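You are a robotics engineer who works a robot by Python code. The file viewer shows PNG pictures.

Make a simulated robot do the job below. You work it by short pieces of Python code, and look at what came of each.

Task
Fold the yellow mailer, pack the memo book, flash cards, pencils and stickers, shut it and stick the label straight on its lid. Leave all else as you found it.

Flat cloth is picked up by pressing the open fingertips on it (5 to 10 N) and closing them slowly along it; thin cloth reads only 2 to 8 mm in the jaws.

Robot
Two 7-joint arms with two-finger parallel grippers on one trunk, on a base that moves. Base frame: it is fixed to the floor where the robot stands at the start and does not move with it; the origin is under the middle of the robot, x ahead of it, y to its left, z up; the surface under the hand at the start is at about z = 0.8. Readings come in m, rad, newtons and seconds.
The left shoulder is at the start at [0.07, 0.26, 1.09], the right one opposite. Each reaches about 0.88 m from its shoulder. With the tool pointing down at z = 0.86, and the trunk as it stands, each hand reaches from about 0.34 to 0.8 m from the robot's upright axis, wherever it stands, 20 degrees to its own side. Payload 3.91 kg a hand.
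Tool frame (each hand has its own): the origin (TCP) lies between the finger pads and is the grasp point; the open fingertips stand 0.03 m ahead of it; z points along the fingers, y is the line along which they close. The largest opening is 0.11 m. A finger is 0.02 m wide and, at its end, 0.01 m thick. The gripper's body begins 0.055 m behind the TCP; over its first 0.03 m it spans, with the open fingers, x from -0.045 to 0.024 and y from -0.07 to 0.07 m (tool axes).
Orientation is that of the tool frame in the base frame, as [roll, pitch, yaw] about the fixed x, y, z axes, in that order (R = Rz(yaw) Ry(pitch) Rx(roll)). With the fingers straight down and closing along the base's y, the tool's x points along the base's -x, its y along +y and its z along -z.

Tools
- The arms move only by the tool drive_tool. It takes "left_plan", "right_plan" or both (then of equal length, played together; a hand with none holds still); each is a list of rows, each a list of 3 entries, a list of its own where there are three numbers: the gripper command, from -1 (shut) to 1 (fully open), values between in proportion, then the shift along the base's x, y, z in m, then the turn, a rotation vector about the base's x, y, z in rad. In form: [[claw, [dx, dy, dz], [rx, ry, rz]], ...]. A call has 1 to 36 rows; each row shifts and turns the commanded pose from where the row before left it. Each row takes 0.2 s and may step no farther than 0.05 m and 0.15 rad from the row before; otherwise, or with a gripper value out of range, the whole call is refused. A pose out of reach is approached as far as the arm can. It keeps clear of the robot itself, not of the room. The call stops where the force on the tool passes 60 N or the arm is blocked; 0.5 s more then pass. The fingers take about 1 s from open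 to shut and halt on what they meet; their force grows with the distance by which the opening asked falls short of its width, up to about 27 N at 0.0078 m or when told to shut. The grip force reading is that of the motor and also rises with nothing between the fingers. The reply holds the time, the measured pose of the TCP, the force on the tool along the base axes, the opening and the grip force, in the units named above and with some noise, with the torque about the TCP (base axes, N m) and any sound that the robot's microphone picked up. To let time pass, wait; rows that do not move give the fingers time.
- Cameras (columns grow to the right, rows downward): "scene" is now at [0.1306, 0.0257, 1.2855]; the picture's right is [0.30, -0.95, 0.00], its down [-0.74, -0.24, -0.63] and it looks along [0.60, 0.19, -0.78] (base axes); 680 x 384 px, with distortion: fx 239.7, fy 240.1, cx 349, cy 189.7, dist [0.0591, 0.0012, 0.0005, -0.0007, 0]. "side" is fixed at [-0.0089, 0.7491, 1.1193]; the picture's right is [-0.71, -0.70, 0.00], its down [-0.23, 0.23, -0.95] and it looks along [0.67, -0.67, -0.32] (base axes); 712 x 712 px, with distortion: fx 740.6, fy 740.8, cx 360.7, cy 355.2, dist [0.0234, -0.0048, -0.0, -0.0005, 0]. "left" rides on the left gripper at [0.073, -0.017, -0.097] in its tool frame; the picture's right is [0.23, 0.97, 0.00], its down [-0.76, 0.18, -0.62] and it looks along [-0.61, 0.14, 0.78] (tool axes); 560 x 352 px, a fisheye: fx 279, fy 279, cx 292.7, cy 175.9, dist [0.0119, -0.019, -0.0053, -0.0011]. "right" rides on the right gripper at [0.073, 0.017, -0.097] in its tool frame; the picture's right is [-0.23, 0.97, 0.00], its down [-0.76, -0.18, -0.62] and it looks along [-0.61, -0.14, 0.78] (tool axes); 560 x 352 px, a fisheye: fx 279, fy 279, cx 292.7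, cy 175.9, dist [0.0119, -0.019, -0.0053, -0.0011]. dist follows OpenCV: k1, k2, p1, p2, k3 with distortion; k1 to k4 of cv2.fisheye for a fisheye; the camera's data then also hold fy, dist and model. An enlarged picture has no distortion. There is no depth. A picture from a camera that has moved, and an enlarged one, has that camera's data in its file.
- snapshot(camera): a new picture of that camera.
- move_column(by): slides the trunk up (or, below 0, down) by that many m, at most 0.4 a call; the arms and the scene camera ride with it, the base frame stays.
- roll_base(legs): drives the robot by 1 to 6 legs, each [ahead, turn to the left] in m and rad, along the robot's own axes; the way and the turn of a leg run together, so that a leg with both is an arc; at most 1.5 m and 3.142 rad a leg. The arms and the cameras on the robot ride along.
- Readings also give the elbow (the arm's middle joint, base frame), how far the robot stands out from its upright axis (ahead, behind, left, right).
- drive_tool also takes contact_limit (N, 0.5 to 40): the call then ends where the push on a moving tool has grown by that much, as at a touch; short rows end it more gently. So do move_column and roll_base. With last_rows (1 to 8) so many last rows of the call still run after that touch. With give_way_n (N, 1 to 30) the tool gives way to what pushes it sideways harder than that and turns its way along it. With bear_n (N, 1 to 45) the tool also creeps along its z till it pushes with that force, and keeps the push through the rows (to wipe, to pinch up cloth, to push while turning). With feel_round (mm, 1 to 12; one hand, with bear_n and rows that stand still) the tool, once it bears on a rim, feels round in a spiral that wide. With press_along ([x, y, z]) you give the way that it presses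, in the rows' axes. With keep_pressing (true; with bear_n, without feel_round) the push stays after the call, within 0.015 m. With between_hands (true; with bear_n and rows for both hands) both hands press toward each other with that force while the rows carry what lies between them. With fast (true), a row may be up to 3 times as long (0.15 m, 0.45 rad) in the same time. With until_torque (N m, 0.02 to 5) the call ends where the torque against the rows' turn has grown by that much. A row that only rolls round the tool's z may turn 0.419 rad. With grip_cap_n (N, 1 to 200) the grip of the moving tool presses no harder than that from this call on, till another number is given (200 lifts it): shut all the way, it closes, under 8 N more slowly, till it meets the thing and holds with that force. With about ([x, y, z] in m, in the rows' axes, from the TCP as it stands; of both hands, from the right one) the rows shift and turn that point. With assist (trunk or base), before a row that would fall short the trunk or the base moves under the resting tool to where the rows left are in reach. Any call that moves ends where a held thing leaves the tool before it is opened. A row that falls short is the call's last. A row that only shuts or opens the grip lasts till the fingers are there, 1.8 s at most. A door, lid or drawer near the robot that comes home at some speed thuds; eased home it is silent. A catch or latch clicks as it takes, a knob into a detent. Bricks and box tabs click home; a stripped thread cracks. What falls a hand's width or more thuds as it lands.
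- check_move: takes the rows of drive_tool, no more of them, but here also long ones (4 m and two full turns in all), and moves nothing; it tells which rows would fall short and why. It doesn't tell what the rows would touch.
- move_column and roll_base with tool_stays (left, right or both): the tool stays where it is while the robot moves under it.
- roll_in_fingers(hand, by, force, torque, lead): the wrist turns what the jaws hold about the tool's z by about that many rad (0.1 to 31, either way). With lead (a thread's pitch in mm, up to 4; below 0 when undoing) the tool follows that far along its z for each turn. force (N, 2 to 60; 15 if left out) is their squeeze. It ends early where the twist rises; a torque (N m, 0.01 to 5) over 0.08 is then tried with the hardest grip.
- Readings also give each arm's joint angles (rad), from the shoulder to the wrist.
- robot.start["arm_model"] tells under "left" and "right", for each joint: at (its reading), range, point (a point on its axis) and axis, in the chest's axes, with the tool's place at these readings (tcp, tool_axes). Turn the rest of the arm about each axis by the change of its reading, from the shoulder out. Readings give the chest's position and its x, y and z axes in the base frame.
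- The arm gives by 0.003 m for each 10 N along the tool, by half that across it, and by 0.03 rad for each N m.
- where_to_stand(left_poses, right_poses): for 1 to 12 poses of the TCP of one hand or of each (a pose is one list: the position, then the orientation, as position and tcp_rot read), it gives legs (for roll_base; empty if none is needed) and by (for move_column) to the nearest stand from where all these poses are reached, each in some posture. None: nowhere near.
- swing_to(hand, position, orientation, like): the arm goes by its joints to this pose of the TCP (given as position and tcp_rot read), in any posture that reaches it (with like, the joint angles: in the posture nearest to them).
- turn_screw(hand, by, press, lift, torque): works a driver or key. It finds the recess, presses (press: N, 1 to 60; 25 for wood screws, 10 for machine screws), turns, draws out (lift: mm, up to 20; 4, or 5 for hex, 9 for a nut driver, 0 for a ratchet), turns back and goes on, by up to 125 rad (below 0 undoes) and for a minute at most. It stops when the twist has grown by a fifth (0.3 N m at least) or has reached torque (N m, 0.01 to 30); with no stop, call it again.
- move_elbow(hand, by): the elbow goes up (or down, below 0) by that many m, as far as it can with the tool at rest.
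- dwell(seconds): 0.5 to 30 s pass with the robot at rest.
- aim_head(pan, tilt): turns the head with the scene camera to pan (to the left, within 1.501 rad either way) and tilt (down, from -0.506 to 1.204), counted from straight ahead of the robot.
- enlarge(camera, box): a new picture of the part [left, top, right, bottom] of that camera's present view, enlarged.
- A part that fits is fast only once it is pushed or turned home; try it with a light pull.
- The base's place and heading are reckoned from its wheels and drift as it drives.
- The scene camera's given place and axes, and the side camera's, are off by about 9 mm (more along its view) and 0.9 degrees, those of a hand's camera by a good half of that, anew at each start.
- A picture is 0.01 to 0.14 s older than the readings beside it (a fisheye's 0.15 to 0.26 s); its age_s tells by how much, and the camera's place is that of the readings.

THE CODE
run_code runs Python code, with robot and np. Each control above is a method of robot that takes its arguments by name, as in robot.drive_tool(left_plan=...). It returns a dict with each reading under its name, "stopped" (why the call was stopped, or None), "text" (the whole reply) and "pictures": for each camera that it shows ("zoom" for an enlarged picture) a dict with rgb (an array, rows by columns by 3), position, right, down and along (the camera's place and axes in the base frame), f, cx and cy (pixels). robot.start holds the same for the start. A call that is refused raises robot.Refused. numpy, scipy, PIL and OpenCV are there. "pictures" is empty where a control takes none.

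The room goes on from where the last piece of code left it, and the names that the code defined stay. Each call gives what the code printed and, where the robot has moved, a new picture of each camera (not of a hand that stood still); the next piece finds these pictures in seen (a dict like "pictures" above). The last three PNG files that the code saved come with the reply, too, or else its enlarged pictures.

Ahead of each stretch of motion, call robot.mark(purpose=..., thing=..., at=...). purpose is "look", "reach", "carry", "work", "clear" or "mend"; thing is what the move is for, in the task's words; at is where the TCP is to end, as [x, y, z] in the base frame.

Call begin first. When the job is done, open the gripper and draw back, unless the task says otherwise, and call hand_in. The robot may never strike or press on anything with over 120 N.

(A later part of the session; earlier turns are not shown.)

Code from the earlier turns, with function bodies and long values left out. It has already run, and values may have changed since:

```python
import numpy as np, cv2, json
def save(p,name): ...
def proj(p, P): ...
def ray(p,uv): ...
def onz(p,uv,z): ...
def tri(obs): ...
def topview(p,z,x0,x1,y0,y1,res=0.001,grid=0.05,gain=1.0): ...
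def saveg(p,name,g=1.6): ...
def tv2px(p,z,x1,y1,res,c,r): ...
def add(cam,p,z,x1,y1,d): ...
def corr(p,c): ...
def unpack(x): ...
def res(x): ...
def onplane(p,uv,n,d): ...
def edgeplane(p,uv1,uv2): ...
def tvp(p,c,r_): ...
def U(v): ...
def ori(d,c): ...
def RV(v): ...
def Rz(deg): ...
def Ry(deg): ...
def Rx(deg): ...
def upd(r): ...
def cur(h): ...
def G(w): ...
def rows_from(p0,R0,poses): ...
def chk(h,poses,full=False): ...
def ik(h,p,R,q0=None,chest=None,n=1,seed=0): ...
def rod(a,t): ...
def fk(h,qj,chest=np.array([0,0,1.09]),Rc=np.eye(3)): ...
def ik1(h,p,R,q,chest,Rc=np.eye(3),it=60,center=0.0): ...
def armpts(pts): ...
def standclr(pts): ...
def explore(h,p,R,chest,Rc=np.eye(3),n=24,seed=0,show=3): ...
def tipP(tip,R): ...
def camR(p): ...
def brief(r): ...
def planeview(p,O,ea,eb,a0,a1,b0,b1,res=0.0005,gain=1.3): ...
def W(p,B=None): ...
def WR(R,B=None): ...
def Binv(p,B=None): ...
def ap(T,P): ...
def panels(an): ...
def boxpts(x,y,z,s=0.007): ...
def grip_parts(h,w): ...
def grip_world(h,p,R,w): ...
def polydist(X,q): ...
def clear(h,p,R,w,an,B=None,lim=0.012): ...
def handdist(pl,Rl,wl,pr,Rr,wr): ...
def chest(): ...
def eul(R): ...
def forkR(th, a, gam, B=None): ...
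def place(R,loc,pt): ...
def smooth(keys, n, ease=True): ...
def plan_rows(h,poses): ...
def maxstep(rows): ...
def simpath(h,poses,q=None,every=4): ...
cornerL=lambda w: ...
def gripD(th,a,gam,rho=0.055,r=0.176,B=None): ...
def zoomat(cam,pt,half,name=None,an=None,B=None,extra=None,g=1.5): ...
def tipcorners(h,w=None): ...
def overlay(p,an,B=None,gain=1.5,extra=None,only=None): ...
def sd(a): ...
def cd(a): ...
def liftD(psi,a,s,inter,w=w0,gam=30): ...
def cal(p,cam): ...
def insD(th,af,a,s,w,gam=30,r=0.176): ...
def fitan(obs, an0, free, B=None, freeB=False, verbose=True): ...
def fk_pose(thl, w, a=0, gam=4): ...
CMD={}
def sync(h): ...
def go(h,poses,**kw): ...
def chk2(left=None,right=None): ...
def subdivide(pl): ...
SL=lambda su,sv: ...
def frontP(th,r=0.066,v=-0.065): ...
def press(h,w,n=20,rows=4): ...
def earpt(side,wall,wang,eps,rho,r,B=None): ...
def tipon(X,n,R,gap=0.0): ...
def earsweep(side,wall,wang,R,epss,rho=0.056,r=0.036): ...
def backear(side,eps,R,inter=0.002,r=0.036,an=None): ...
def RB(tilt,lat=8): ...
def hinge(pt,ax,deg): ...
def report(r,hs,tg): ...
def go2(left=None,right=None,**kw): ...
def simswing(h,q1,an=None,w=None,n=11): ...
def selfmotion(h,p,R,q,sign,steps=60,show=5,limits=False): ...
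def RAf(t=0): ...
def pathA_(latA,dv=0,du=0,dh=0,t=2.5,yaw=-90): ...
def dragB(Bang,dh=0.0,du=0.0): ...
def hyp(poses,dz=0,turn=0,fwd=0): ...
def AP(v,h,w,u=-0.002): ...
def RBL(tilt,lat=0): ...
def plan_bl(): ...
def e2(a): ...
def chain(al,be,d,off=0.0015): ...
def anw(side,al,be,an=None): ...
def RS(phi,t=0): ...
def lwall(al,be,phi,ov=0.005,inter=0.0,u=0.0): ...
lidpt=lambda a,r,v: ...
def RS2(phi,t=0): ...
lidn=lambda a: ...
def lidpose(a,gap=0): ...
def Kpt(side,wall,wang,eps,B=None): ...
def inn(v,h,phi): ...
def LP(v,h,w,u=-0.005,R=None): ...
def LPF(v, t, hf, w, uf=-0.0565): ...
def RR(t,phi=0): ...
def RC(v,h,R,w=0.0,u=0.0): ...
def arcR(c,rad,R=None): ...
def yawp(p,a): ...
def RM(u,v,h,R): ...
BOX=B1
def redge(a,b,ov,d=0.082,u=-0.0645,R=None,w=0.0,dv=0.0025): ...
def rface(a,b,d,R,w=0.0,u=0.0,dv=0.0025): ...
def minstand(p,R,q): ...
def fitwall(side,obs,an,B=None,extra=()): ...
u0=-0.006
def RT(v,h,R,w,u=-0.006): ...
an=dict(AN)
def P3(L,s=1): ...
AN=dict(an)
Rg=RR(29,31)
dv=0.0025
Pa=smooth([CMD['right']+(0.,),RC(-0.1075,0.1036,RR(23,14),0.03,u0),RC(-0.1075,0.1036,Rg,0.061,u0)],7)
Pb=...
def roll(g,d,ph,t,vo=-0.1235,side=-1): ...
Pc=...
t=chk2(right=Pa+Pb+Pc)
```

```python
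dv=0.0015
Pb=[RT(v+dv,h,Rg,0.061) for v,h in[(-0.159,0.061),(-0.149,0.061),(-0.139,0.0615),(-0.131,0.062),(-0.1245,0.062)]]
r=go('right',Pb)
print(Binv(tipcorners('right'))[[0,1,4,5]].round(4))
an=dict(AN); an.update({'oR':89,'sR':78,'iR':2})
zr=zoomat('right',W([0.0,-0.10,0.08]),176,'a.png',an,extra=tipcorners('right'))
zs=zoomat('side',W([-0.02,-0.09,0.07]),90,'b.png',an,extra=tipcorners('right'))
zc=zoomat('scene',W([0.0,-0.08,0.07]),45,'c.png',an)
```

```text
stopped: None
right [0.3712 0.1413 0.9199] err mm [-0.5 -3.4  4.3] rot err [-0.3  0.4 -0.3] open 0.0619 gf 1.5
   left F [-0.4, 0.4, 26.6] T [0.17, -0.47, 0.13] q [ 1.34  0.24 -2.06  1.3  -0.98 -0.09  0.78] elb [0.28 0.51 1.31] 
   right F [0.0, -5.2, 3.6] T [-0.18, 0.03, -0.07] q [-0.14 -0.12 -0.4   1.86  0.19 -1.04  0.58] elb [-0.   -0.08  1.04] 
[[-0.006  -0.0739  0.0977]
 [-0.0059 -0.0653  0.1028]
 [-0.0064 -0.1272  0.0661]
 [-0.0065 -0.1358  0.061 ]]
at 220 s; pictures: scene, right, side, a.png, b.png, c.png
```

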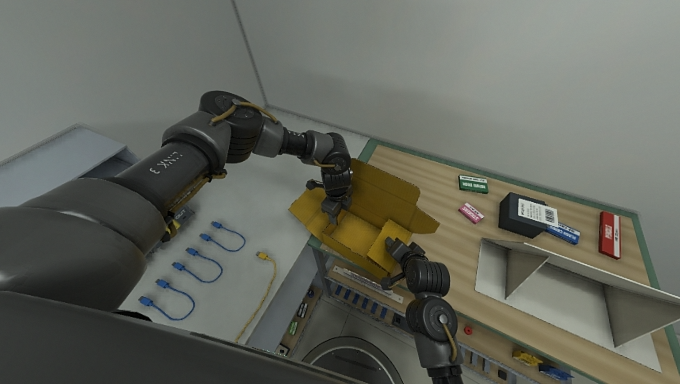

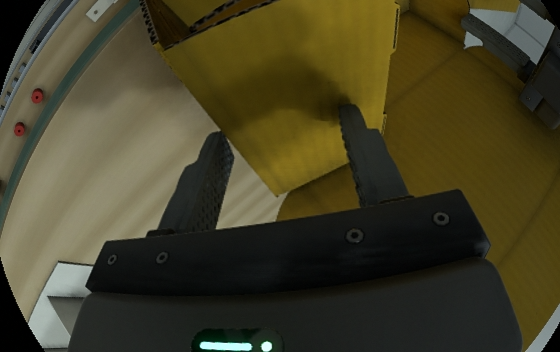

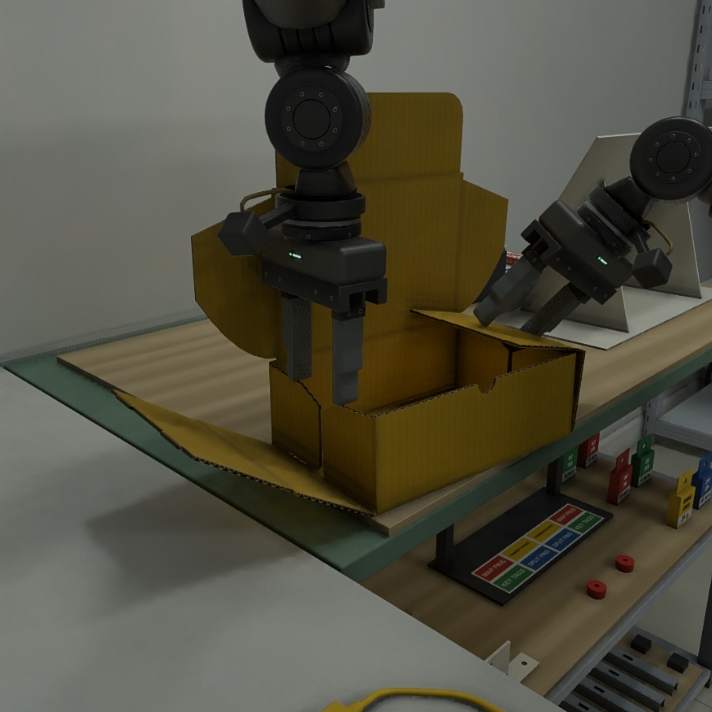

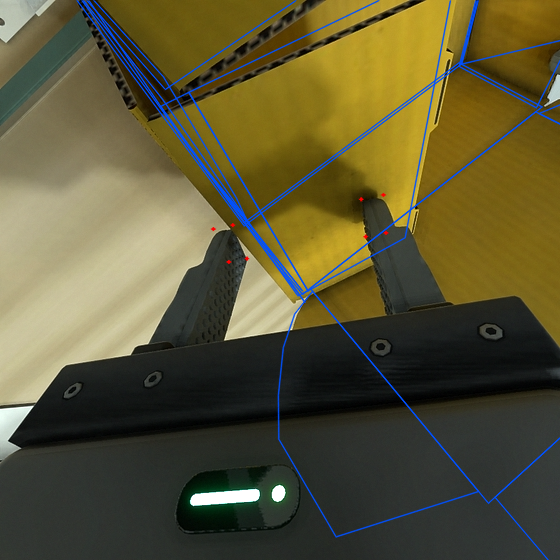

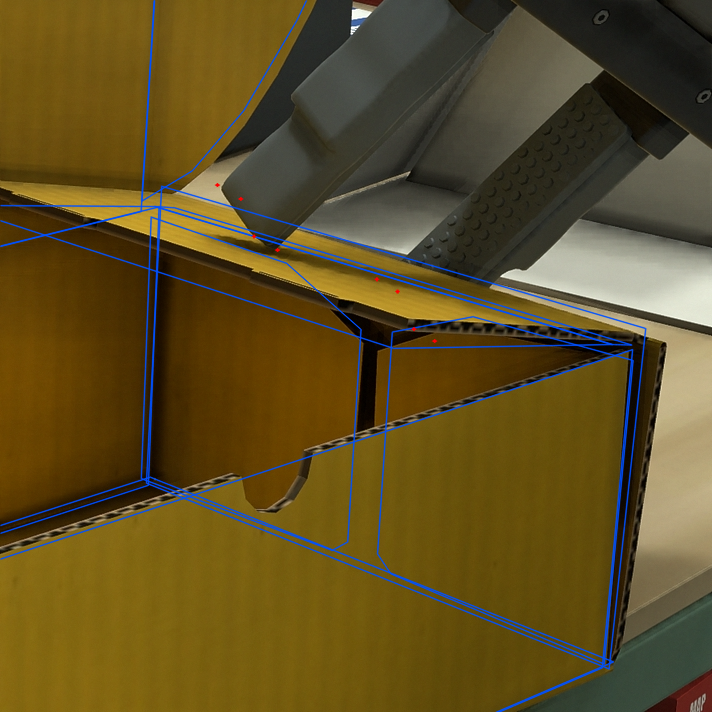

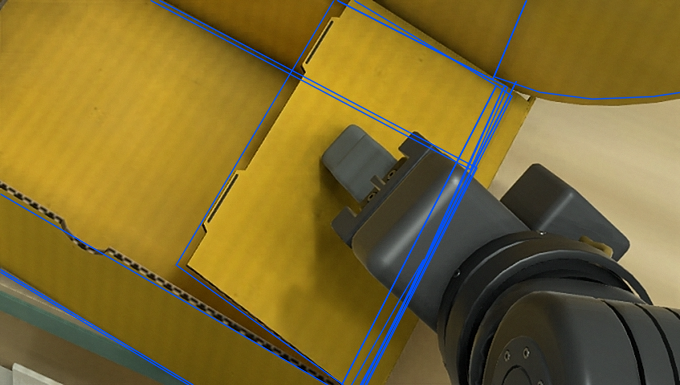

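```python
dv=0.004
def dn(q,dz): return (q[0]+[0,0,dz],q[1],q[2])
Pc=[RT(-0.1235+dv,0.062,Rg,0.061)]+[dn(roll(*a),-0.003) for a in[(173,0.044,28,28),(182,0.045,25,26),(192,0.046,21.5,24),(203,0.047,18,22),(215,0.049,14,20),(227,0.051,10,18),(239,0.054,6,16),(250,0.056,3,14),(260,0.057,1,13),(268,0.058,0,12)]]
Pc=[(p,R,w) for (p,R,_),w in zip(Pc,[0.061,0.061,0.061,0.061,0.055,0.050,0.0455,0.036,0.027,0.018,0.0115])]
robot.mark(purpose='work',thing='yellow mailer: right side flap rolled over',at=[float(x) for x in Pc[-1][0]])
r=go('right',Pc[:7])
print(Binv(tipcorners('right'))[[0,1,4,5]].round(4))
an=dict(AN); an.update({'oR':90,'sR':95,'iR':42})
zr=zoomat('right',W([0.0,-0.10,0.06]),176,'a.png',an,extra=tipcorners('right'))
zs=zoomat('side',W([-0.02,-0.09,0.06]),90,'b.png',an,extra=tipcorners('right'))
zc=zoomat('scene',W([0.0,-0.08,0.05]),45,'c.png',an)
```

```text
stopped: None
right [0.3784 0.1516 0.8847] err mm [-0.7 -3.3  3. ] rot err [-0.6  0.1 -0.2] open 0.0469 gf 4.2
   left F [1.8, 0.9, 25.9] T [0.18, -0.31, 0.01] q [ 1.35  0.24 -2.06  1.29 -0.98 -0.08  0.78] elb [0.28 0.51 1.31] 
   right F [-0.4, -4.9, 5.9] T [-0.25, 0.0, -0.01] q [ 0.18 -0.02 -0.8   1.6   0.7  -1.42  0.46] elb [ 0.12 -0.09  1.04] 
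[[-0.0062 -0.077   0.0461]
 [-0.0062 -0.0671  0.0477]
 [-0.0063 -0.1232  0.0385]
 [-0.0064 -0.1331  0.0369]]
at 222 s; pictures: scene, right, side, a.png, b.png, c.png
```

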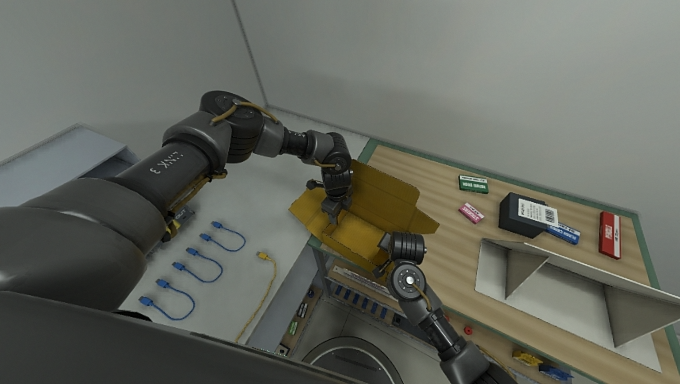

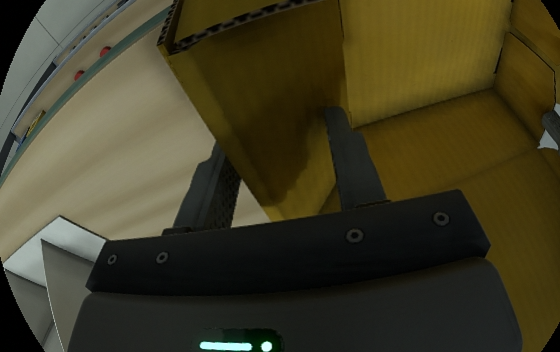

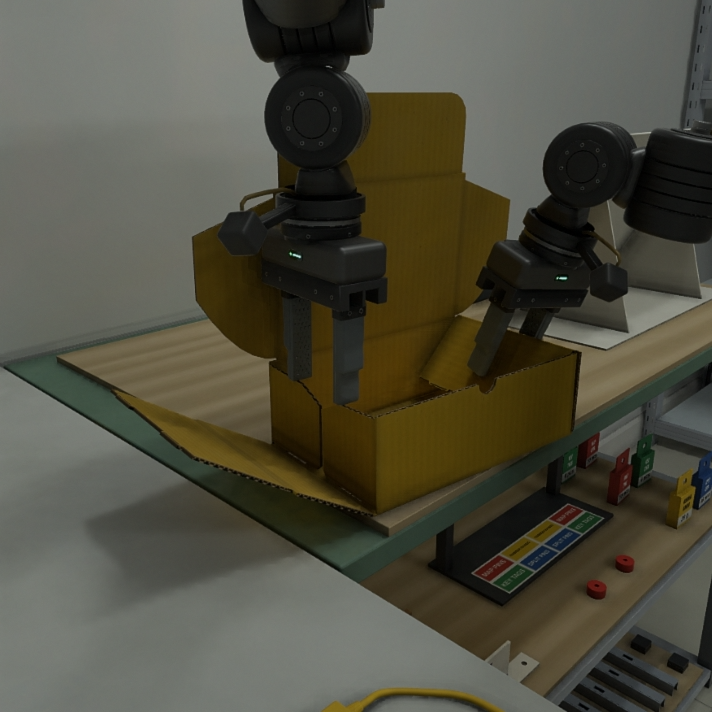

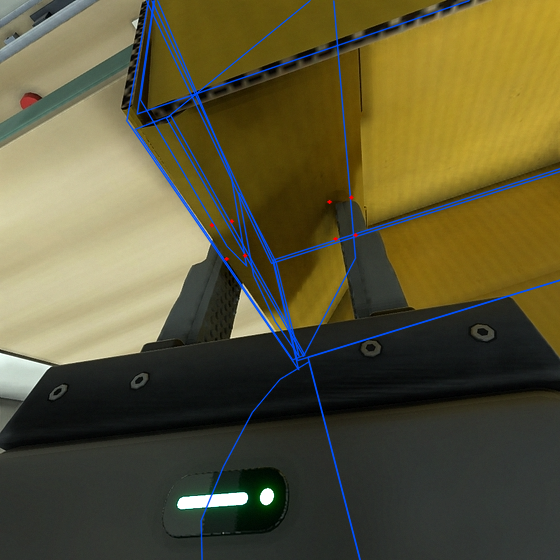

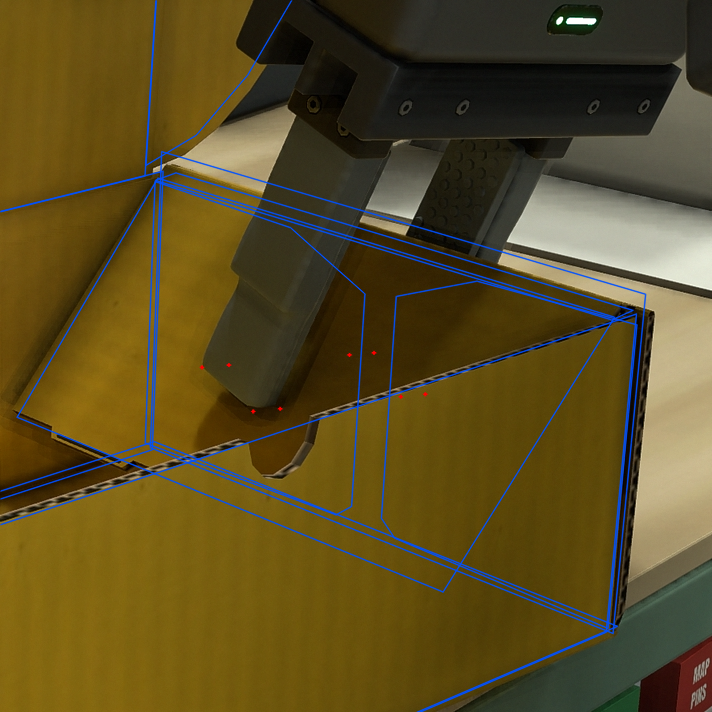

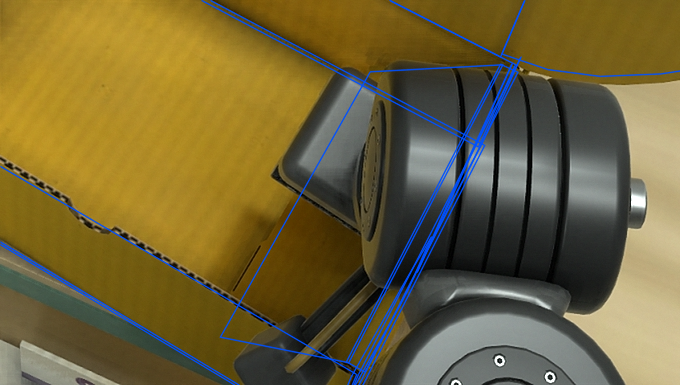

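```python
last=Pc[-1]
r=go('right',Pc[7:]+[(last[0],last[1],0.004),(last[0],last[1],0.0),(last[0],last[1],0.0)])
print(r['text'][-600:])
print(Binv(tipcorners('right'))[[0,1,4,5]].round(4))
an=dict(AN); an.update({'oR':90,'sR':90,'iR':90})
zr=zoomat('right',W([0.0,-0.11,0.03]),150,'a.png',None)
zs=zoomat('side',W([-0.02,-0.09,0.06]),90,'b.png',None)
zc=zoomat('scene',W([0.0,-0.09,0.03]),40,'c.png',None)
```

```text
stopped: None
right [0.38   0.1397 0.8717] err mm [-1.  -4.2  7.3] rot err [-0.  -0.5 -0.4] open 0.0087 gf 27.1
   left F [1.39, 2.41, 25.28] T [0.22, -0.35, 0.02] q [ 1.34  0.23 -2.07  1.29 -0.98 -0.08  0.78] elb [0.28 0.51 1.31] 
   right F [-2.97, -10.98, 12.7] T [0.0, -0.11, -0.15] q [ 0.27 -0.01 -0.87  1.47  0.71 -1.57  0.48] elb [ 0.15 -0.08  1.05] 
 13.4]
right_mean force: [-2.97, -10.98, 12.7]
right_ft_torque: [0.0, -0.11, -0.15]
right_opening: 0.0087
right_gripper_force: 27.1
right_joint angles: [0.272, -0.01, -0.874, 1.468, 0.709, -1.574, 0.475]
right_elbow: [0.1519, -0.0834, 1.0507]
right joints allow a turn about the tool's z of: [1.047, -6.283]
trunk travel left (down, up): [-0.92, 0.02]
robot x, y, heading: [-0.0765, 0.1111, 0.186]
stands out: [0.596, 0.284, 0.401, 0.331]
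chest position: [-0.0846, 0.1084, 1.4106]
chest axes: [[0.9818, 0.1899, 0.0038], [-0.1899, 0.9818, 0.0016], [-0.0034, -0.0023, 1.0]]
head pan, tilt: [0.25, 0.93]
[[-0.0062 -0.1125  0.029 ]
 [-0.0062 -0.1025  0.0291]
 [-0.0063 -0.1212  0.029 ]
 [-0.0064 -0.1312  0.029 ]]
at 224 s; pictures: scene, right, side, a.png, b.png, c.png
```

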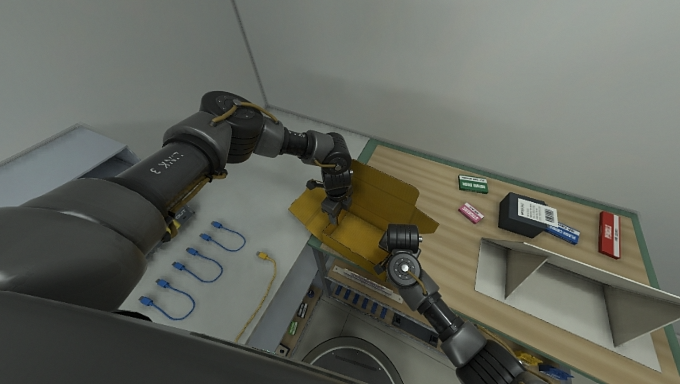

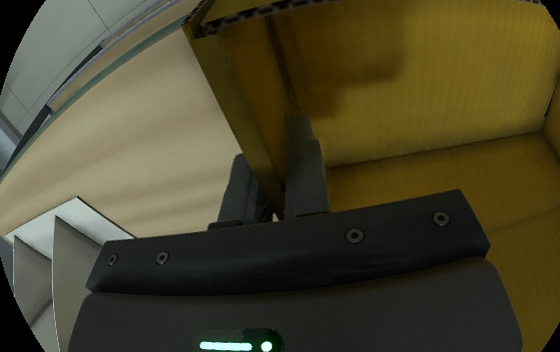

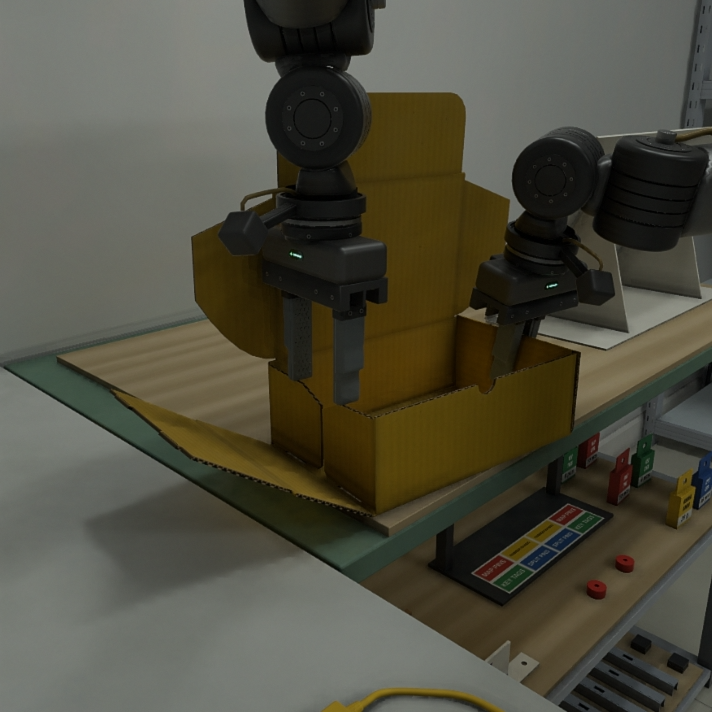

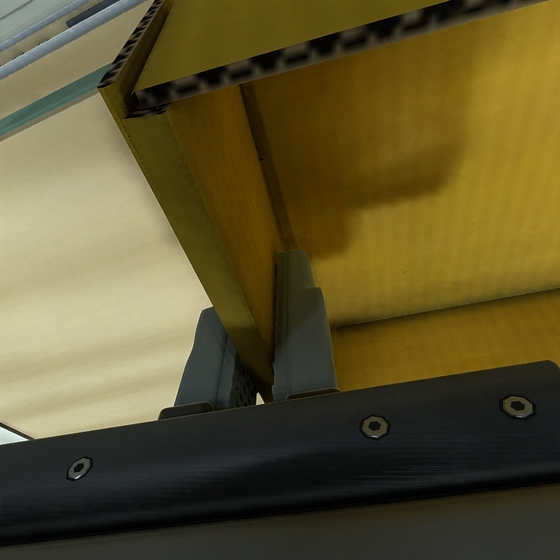

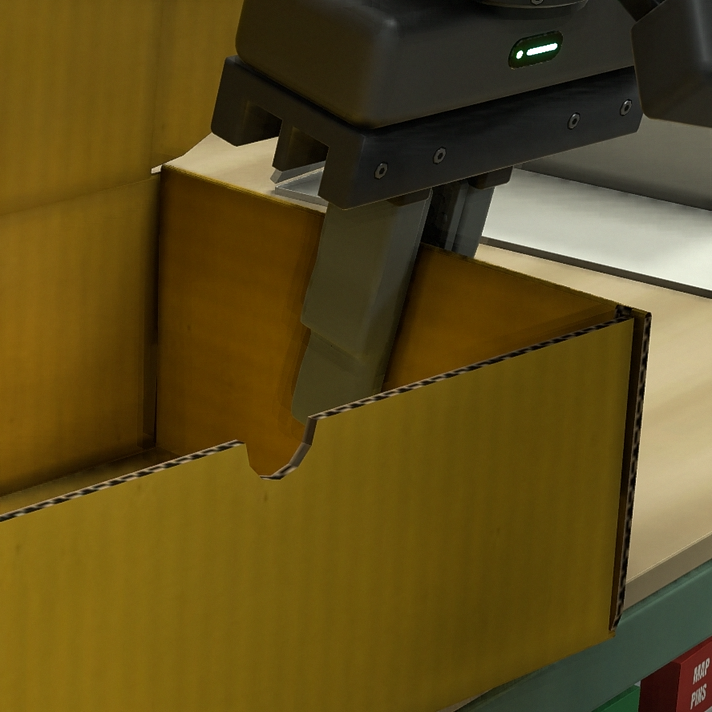

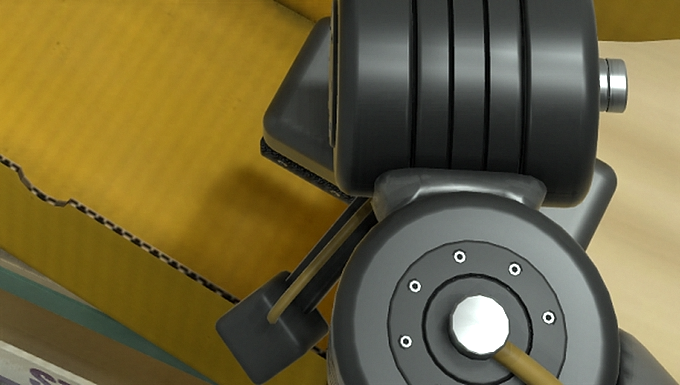

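```python
print(r['text'][:700]); print([k for k in r.keys()])
zr=zoomat('right',W([-0.042,-0.114,0.0]),45,'a.png',None,g=2.5)
zl=zoomat('left',W([0.0,0.12,0.06]),170,'b.png',None)
```

```text
clock: 224.0
left_position: [0.4169, 0.3669, 0.9176]
left_tcp_rot: [3.124, -0.008, 1.453]
left_ft_force: [1.7, 2.3, 25.2]
left_mean force: [1.39, 2.41, 25.28]
left_ft_torque: [0.22, -0.35, 0.02]
left_opening: 0.0567
left_gripper_force: 1.1
left_joint angles: [1.344, 0.234, -2.066, 1.288, -0.983, -0.082, 0.78]
left_elbow: [0.28, 0.5076, 1.3101]
right_position: [0.38, 0.1397, 0.8717]
right_tcp_rot: [3.141, 0.218, 3.012]
right_ft_force: [-2.8, -11.7, 13.4]
right_mean force: [-2.97, -10.98, 12.7]
right_ft_torque: [0.0, -0.11, -0.15]
right_opening: 0.0087
right_gripper_force: 27.1
right_joint angles: [0.272, -0.01, -0.874, 1.468, 0.709, -1.574, 0.475]
right_elbow: [0.1519, -0.0834, 1.0507]
right 
['stopped', 'text', 'clock', 'left_position', 'left_tcp_rot', 'left_ft_force', 'left_mean force', 'left_ft_torque', 'left_opening', 'left_gripper_force', 'left_joint angles', 'left_elbow', 'right_position', 'right_tcp_rot', 'right_ft_force', 'right_mean force', 'right_ft_torque', 'right_opening', 'right_gripper_force', 'right_joint angles', 'right_elbow', "right joints allow a turn about the tool's z of", 'trunk travel left (down, up)', 'robot x, y, heading', 'stands out', 'chest position', 'chest axes', 'head pan, tilt', 'pictures', 'ok']
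at 224 s; pictures: a.png, b.png
```

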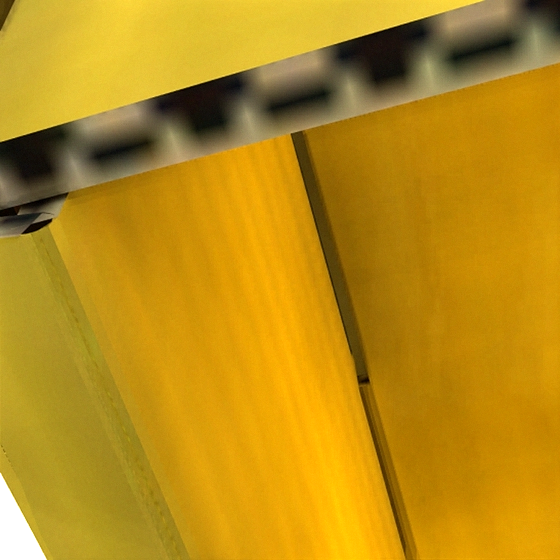

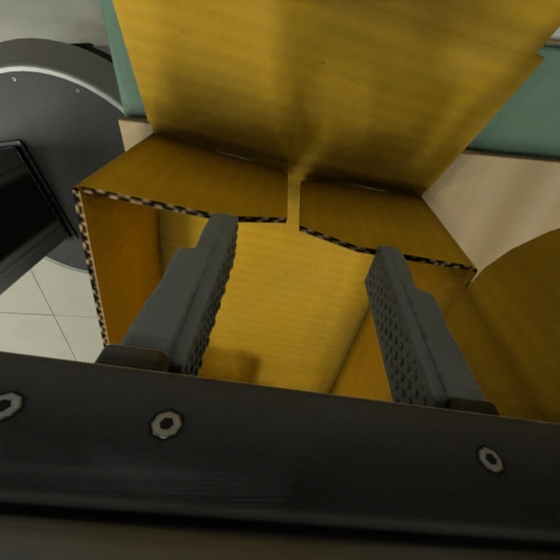

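```python
pc,Rc_=CMD['right']; vL=BOX['R'][:,1]
pn=pc-vL*0.003+[0,0,0.004]
robot.mark(purpose='work',thing='yellow mailer: check that the right wall is locked',at=[float(x) for x in pn])
r=go('right',[(pn,Rc_,0.0),(pn,Rc_,0.0),(pn,Rc_,0.024),(pn,Rc_,0.024),(pn,Rc_,0.024)])
print([k for k in r.keys() if not k.startswith(('left_','right_'))])
print(Binv(tipcorners('right'))[[0,1,4,5]].round(4))
zr=zoomat('right',W([0.0,-0.11,0.03]),130,'a.png',None,g=2)
zr2=zoomat('right',W([-0.042,-0.114,0.0]),45,'b.png',None,g=2)
zs=zoomat('side',W([-0.02,-0.09,0.06]),90,'c.png',None)
```

```text
stopped: None
right [0.38   0.1412 0.8695] err mm [-0.7  0.3  1.1] rot err [-0.1 -0.2 -0.2] open 0.0238 gf 0.4
   left F [-0.76, 0.25, 27.28] T [0.12, -0.37, 0.03] q [ 1.35  0.24 -2.06  1.29 -0.98 -0.08  0.78] elb [0.28 0.51 1.31] 
   right F [-0.64, -0.5, 0.95] T [0.04, 0.03, 0.01] q [ 0.28 -0.01 -0.87  1.47  0.71 -1.58  0.48] elb [ 0.15 -0.08  1.05] 
['stopped', 'text', 'clock', "right joints allow a turn about the tool's z of", 'trunk travel left (down, up)', 'robot x, y, heading', 'stands out', 'chest position', 'chest axes', 'head pan, tilt', 'pictures', 'ok']
[[-0.0066 -0.1035  0.0269]
 [-0.0065 -0.0935  0.0269]
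 [-0.0066 -0.1273  0.0269]
 [-0.0067 -0.1373  0.0269]]
at 225 s; pictures: scene, right, side, a.png, b.png, c.png
```

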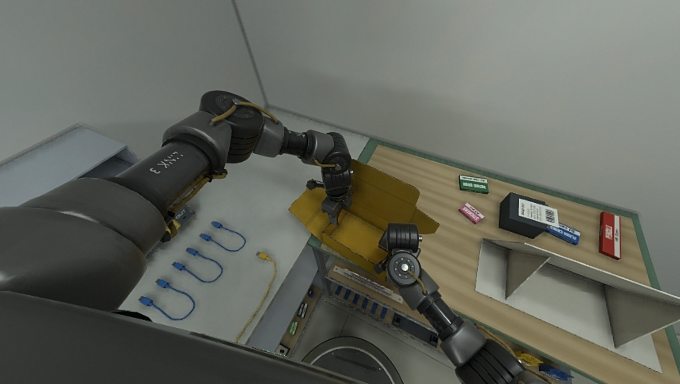

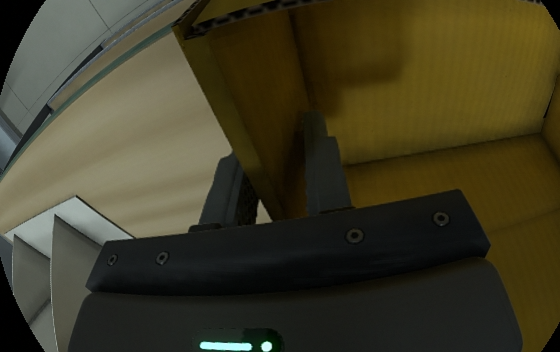

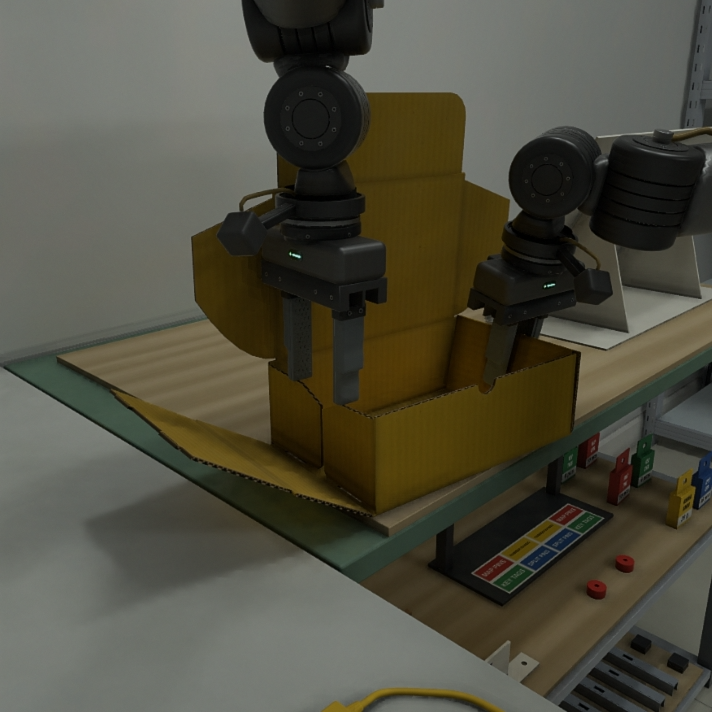

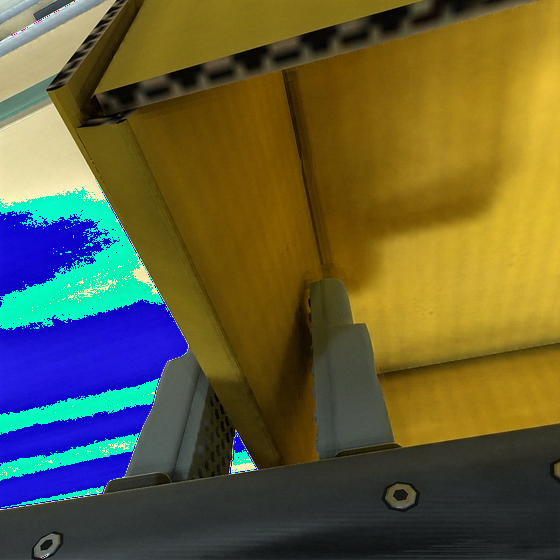

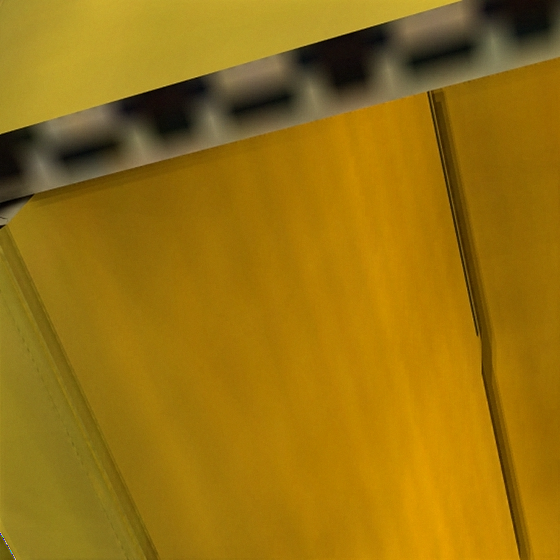

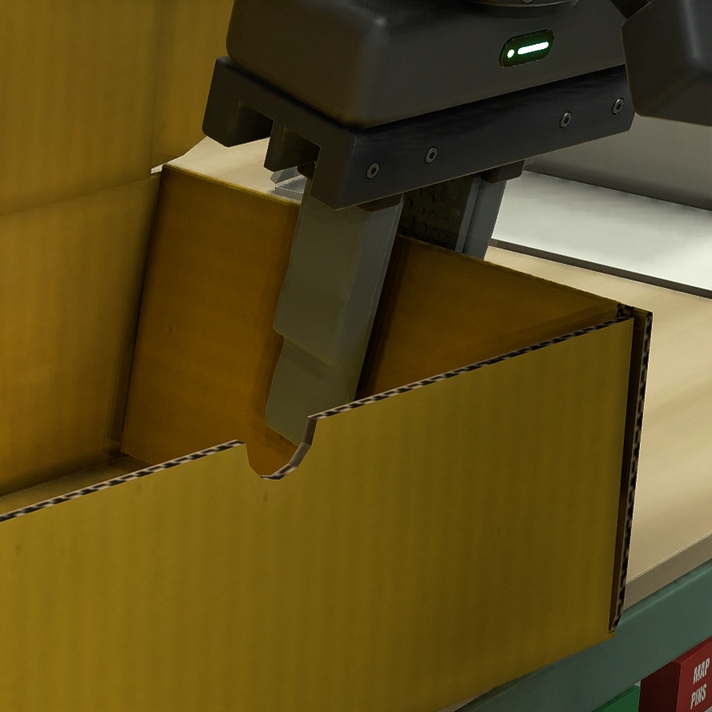

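```python
an=dict(AN); an.update({'oR':88,'sR':90,'iR':82})
za=zoomat('side',W([0.07,-0.105,0.005]),25,'a.png',an,g=2.5)
zb=zoomat('side',W([-0.078,-0.118,0.078]),20,'b.png',an,g=2.0)
zd=zoomat('right',W([-0.075,-0.118,0.082]),45,'c.png',None,g=2.0)
```

```text
at 225 s; pictures: a.png, b.png, c.png
```

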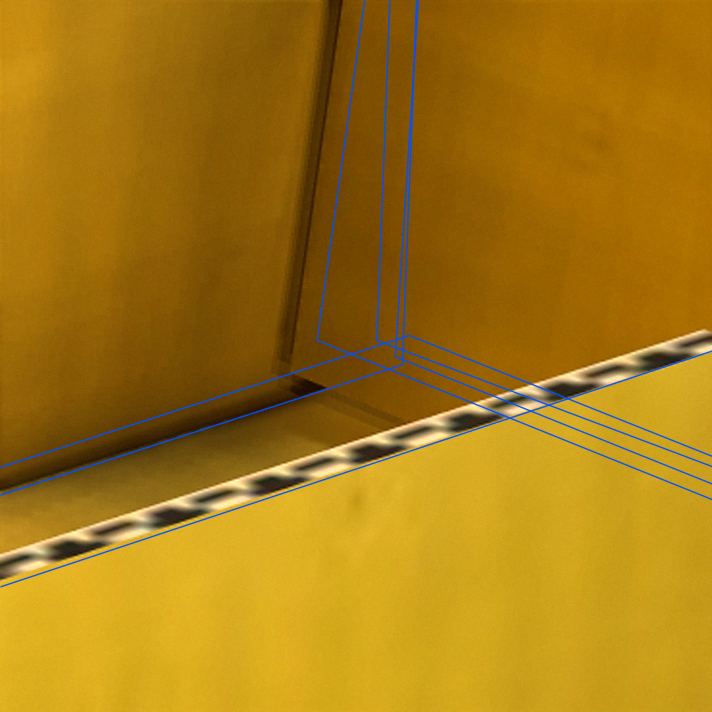

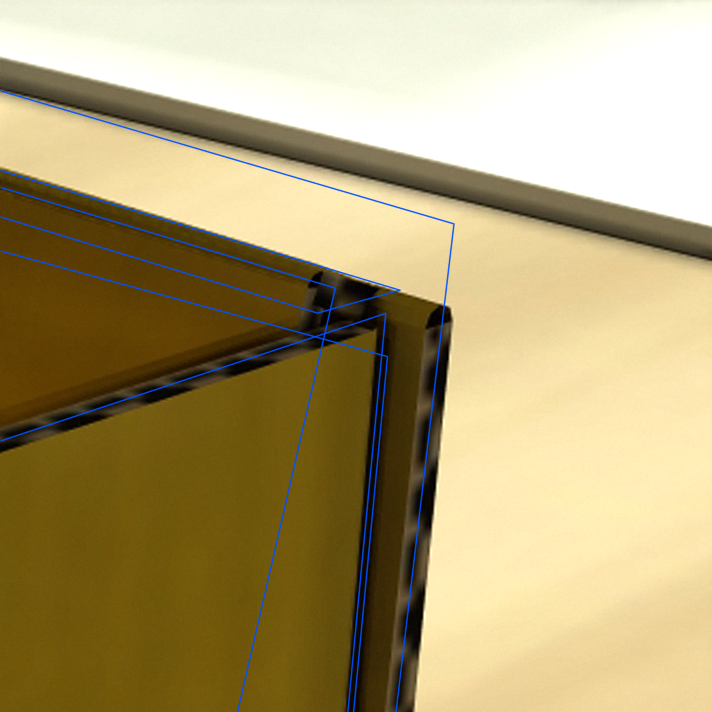

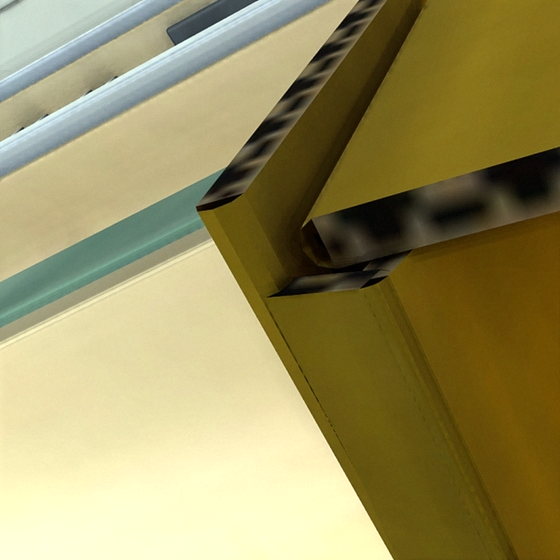

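```python
def onu(p,uv,u,B=None):
    B=B or BOX; o=Binv(p['position'],B); d=ray(p,uv)@B['R']; return o+d*(u-o[0])/d[0]
def onh(p,uv,h,B=None):
    B=B or BOX; o=Binv(p['position'],B); d=ray(p,uv)@B['R']; return o+d*(h-o[2])/d[2]
for nm,a,b in [('outer top outer',(197,208),(451,318)),('outer top inner',(243,196),(428,318)),('strip outer',(269,296),(378,290)),('strip inner',(380,288),(322,272)),('front wall top end',(312,220),(378,328))]:
    X,e=tri([(zd,a),(zb,b)]); print(nm,Binv(X).round(4),np.round(e,4),'by h=.081',onh(zd,a,0.081).round(4))
```

```text
outer top outer [-0.0806 -0.1222  0.081 ] [0.0004 0.0004] by h=.081 [-0.0803 -0.1219  0.081 ]
outer top inner [-0.0807 -0.1195  0.0817] [0.0005 0.0005] by h=.081 [-0.0802 -0.1195  0.081 ]
strip outer [-0.0765 -0.1205  0.0821] [0.0004 0.0004] by h=.081 [-0.0758 -0.1208  0.081 ]
strip inner [-0.0766 -0.1141  0.0847] [0.0007 0.0007] by h=.081 [-0.0749 -0.1151  0.081 ]
front wall top end [-0.079  -0.1171  0.0811] [0.0005 0.0005] by h=.081 [-0.0785 -0.1168  0.081 ]
at 225 s; pictures: none, as the robot has not moved
```

```python
def RW(vc,h,t,w,u=-0.003): R=RR(t); return (W([u,vc,h])-R@np.array([0.01,0,0.03]),R,w)
vc=-0.1167
robot.mark(purpose='work',thing='yellow mailer: right tabs pressed home',at=[float(x) for x in RW(vc,0.006,20,0.011)[0]])
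P=[RW(vc,0.021,16,0.020),RW(vc,0.014,20,0.017),RW(vc,0.009,20,0.017),RW(vc,0.004,20,0.017),RW(vc,0.001,20,0.017),RW(vc,0.001,20,0.017),RW(vc,0.001,20,0.017)]
t=chk2(right=P); print(t)
if t.startswith('every'): r=go('right',P)
print(Binv(tipcorners('right'))[[0,1,4,5]].round(4))
zb=zoomat('side',W([-0.06,-0.118,0.078]),40,'a.png',None,g=2.0)
zd=zoomat('right',W([-0.06,-0.118,0.06]),150,'b.png',None,g=2.0)
```

```text
every row is in reach
stopped: None
right [0.3793 0.1395 0.8508] err mm [ 0.1 -0.5  7. ] rot err [ 0.3  0.1 -0.3] open 0.0174 gf 0.3
   left F [1.57, 0.39, 26.27] T [0.18, -0.34, 0.0] q [ 1.34  0.23 -2.06  1.29 -0.98 -0.08  0.78] elb [0.28 0.51 1.31] 
   right F [-0.17, 0.61, 13.54] T [0.12, 0.44, -0.02] q [ 0.26  0.02 -0.99  1.44  0.74 -1.43  0.55] elb [ 0.15 -0.09  1.05] 
[[-0.0028 -0.1083  0.008 ]
 [-0.0028 -0.0983  0.0081]
 [-0.0029 -0.1257  0.0079]
 [-0.003  -0.1357  0.0079]]
at 227 s; pictures: scene, right, side, a.png, b.png
```

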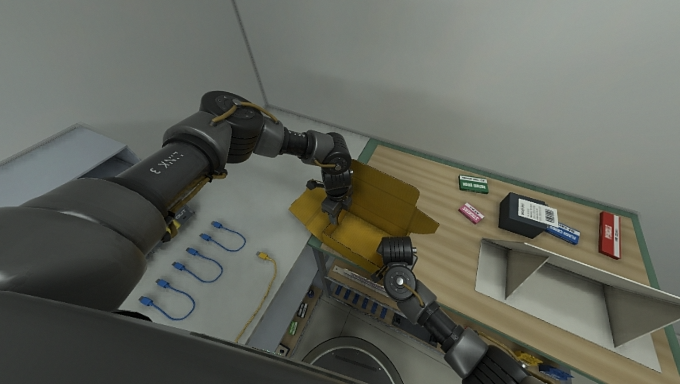

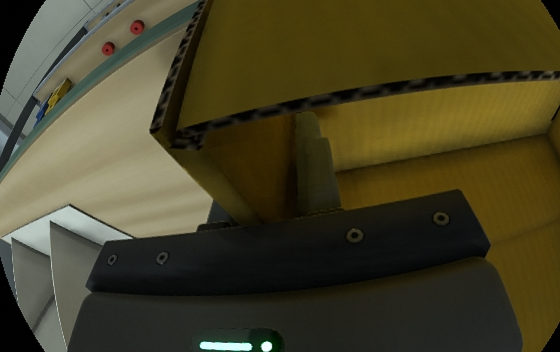

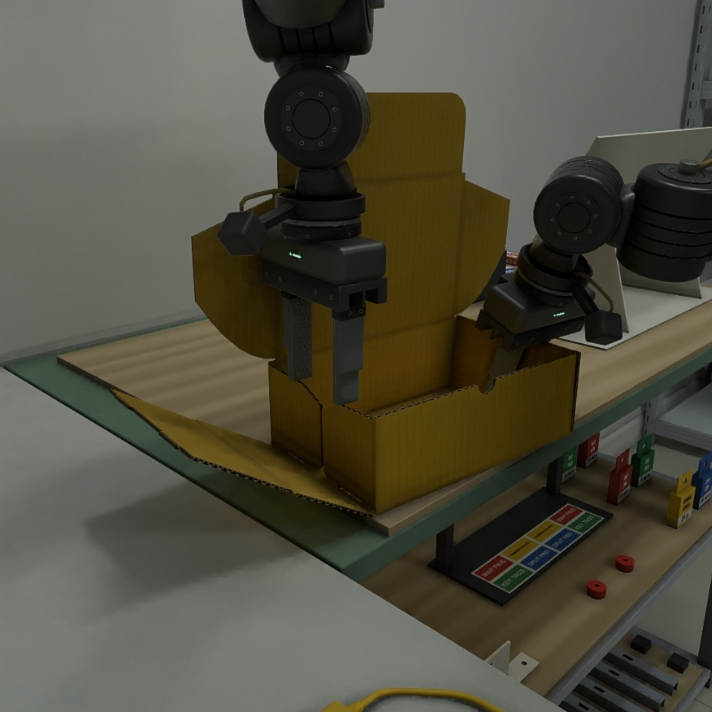

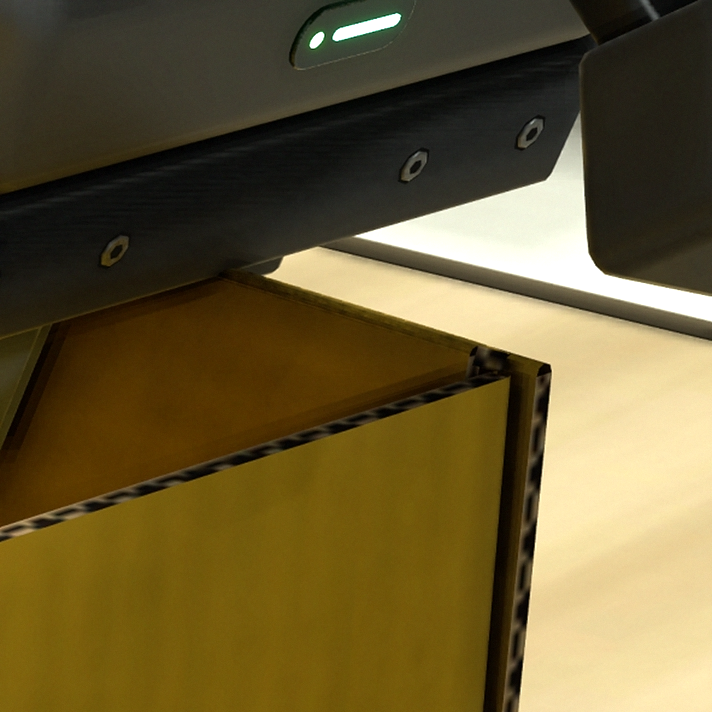

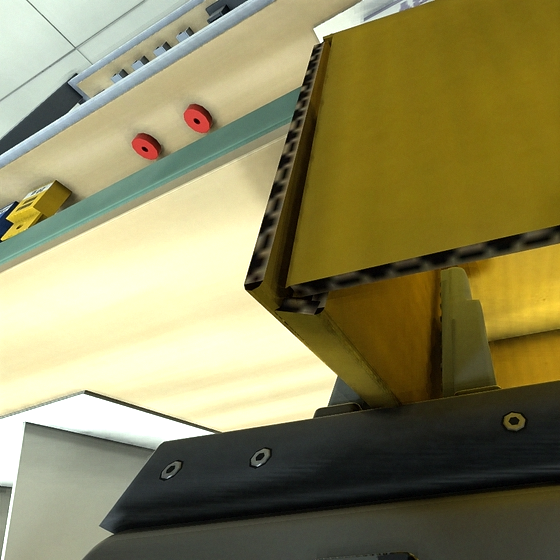

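```python
r=go('right',[RW(vc,0.0,20,0.013),RW(vc,-0.001,20,0.0095),RW(vc,-0.001,20,0.0095),RW(vc,-0.001,20,0.0095),RW(vc,-0.001,20,0.0095)])
print([(k,r[k]) for k in r.keys() if not k.startswith(('left_','right','text','pictures','chest','trunk','robot','stands','head'))])
print(Binv(tipcorners('right'))[[0,1,4,5]].round(4))
zb=zoomat('side',W([-0.06,-0.118,0.078]),40,'a.png',None,g=2.0)
za=zoomat('side',W([0.07,-0.11,0.005]),25,'b.png',None,g=2.5)
```

```text
stopped: None
right [0.3791 0.1408 0.8513] err mm [-0.1  0.8  9.5] rot err [ 0.4  0.2 -0.3] open 0.0127 gf 10.6
   left F [1.39, 0.34, 26.1] T [0.15, -0.34, 0.0] q [ 1.34  0.23 -2.06  1.29 -0.98 -0.08  0.78] elb [0.28 0.51 1.31] 
   right F [0.08, 0.96, 17.44] T [0.18, 0.55, -0.04] q [ 0.26  0.02 -0.98  1.44  0.74 -1.43  0.55] elb [ 0.15 -0.09  1.05] 
[('stopped', None), ('clock', 227.9), ('ok', True)]
[[-0.0033 -0.1093  0.0085]
 [-0.0032 -0.0993  0.0086]
 [-0.0033 -0.122   0.0084]
 [-0.0034 -0.132   0.0084]]
at 228 s; pictures: scene, right, side, a.png, b.png
```

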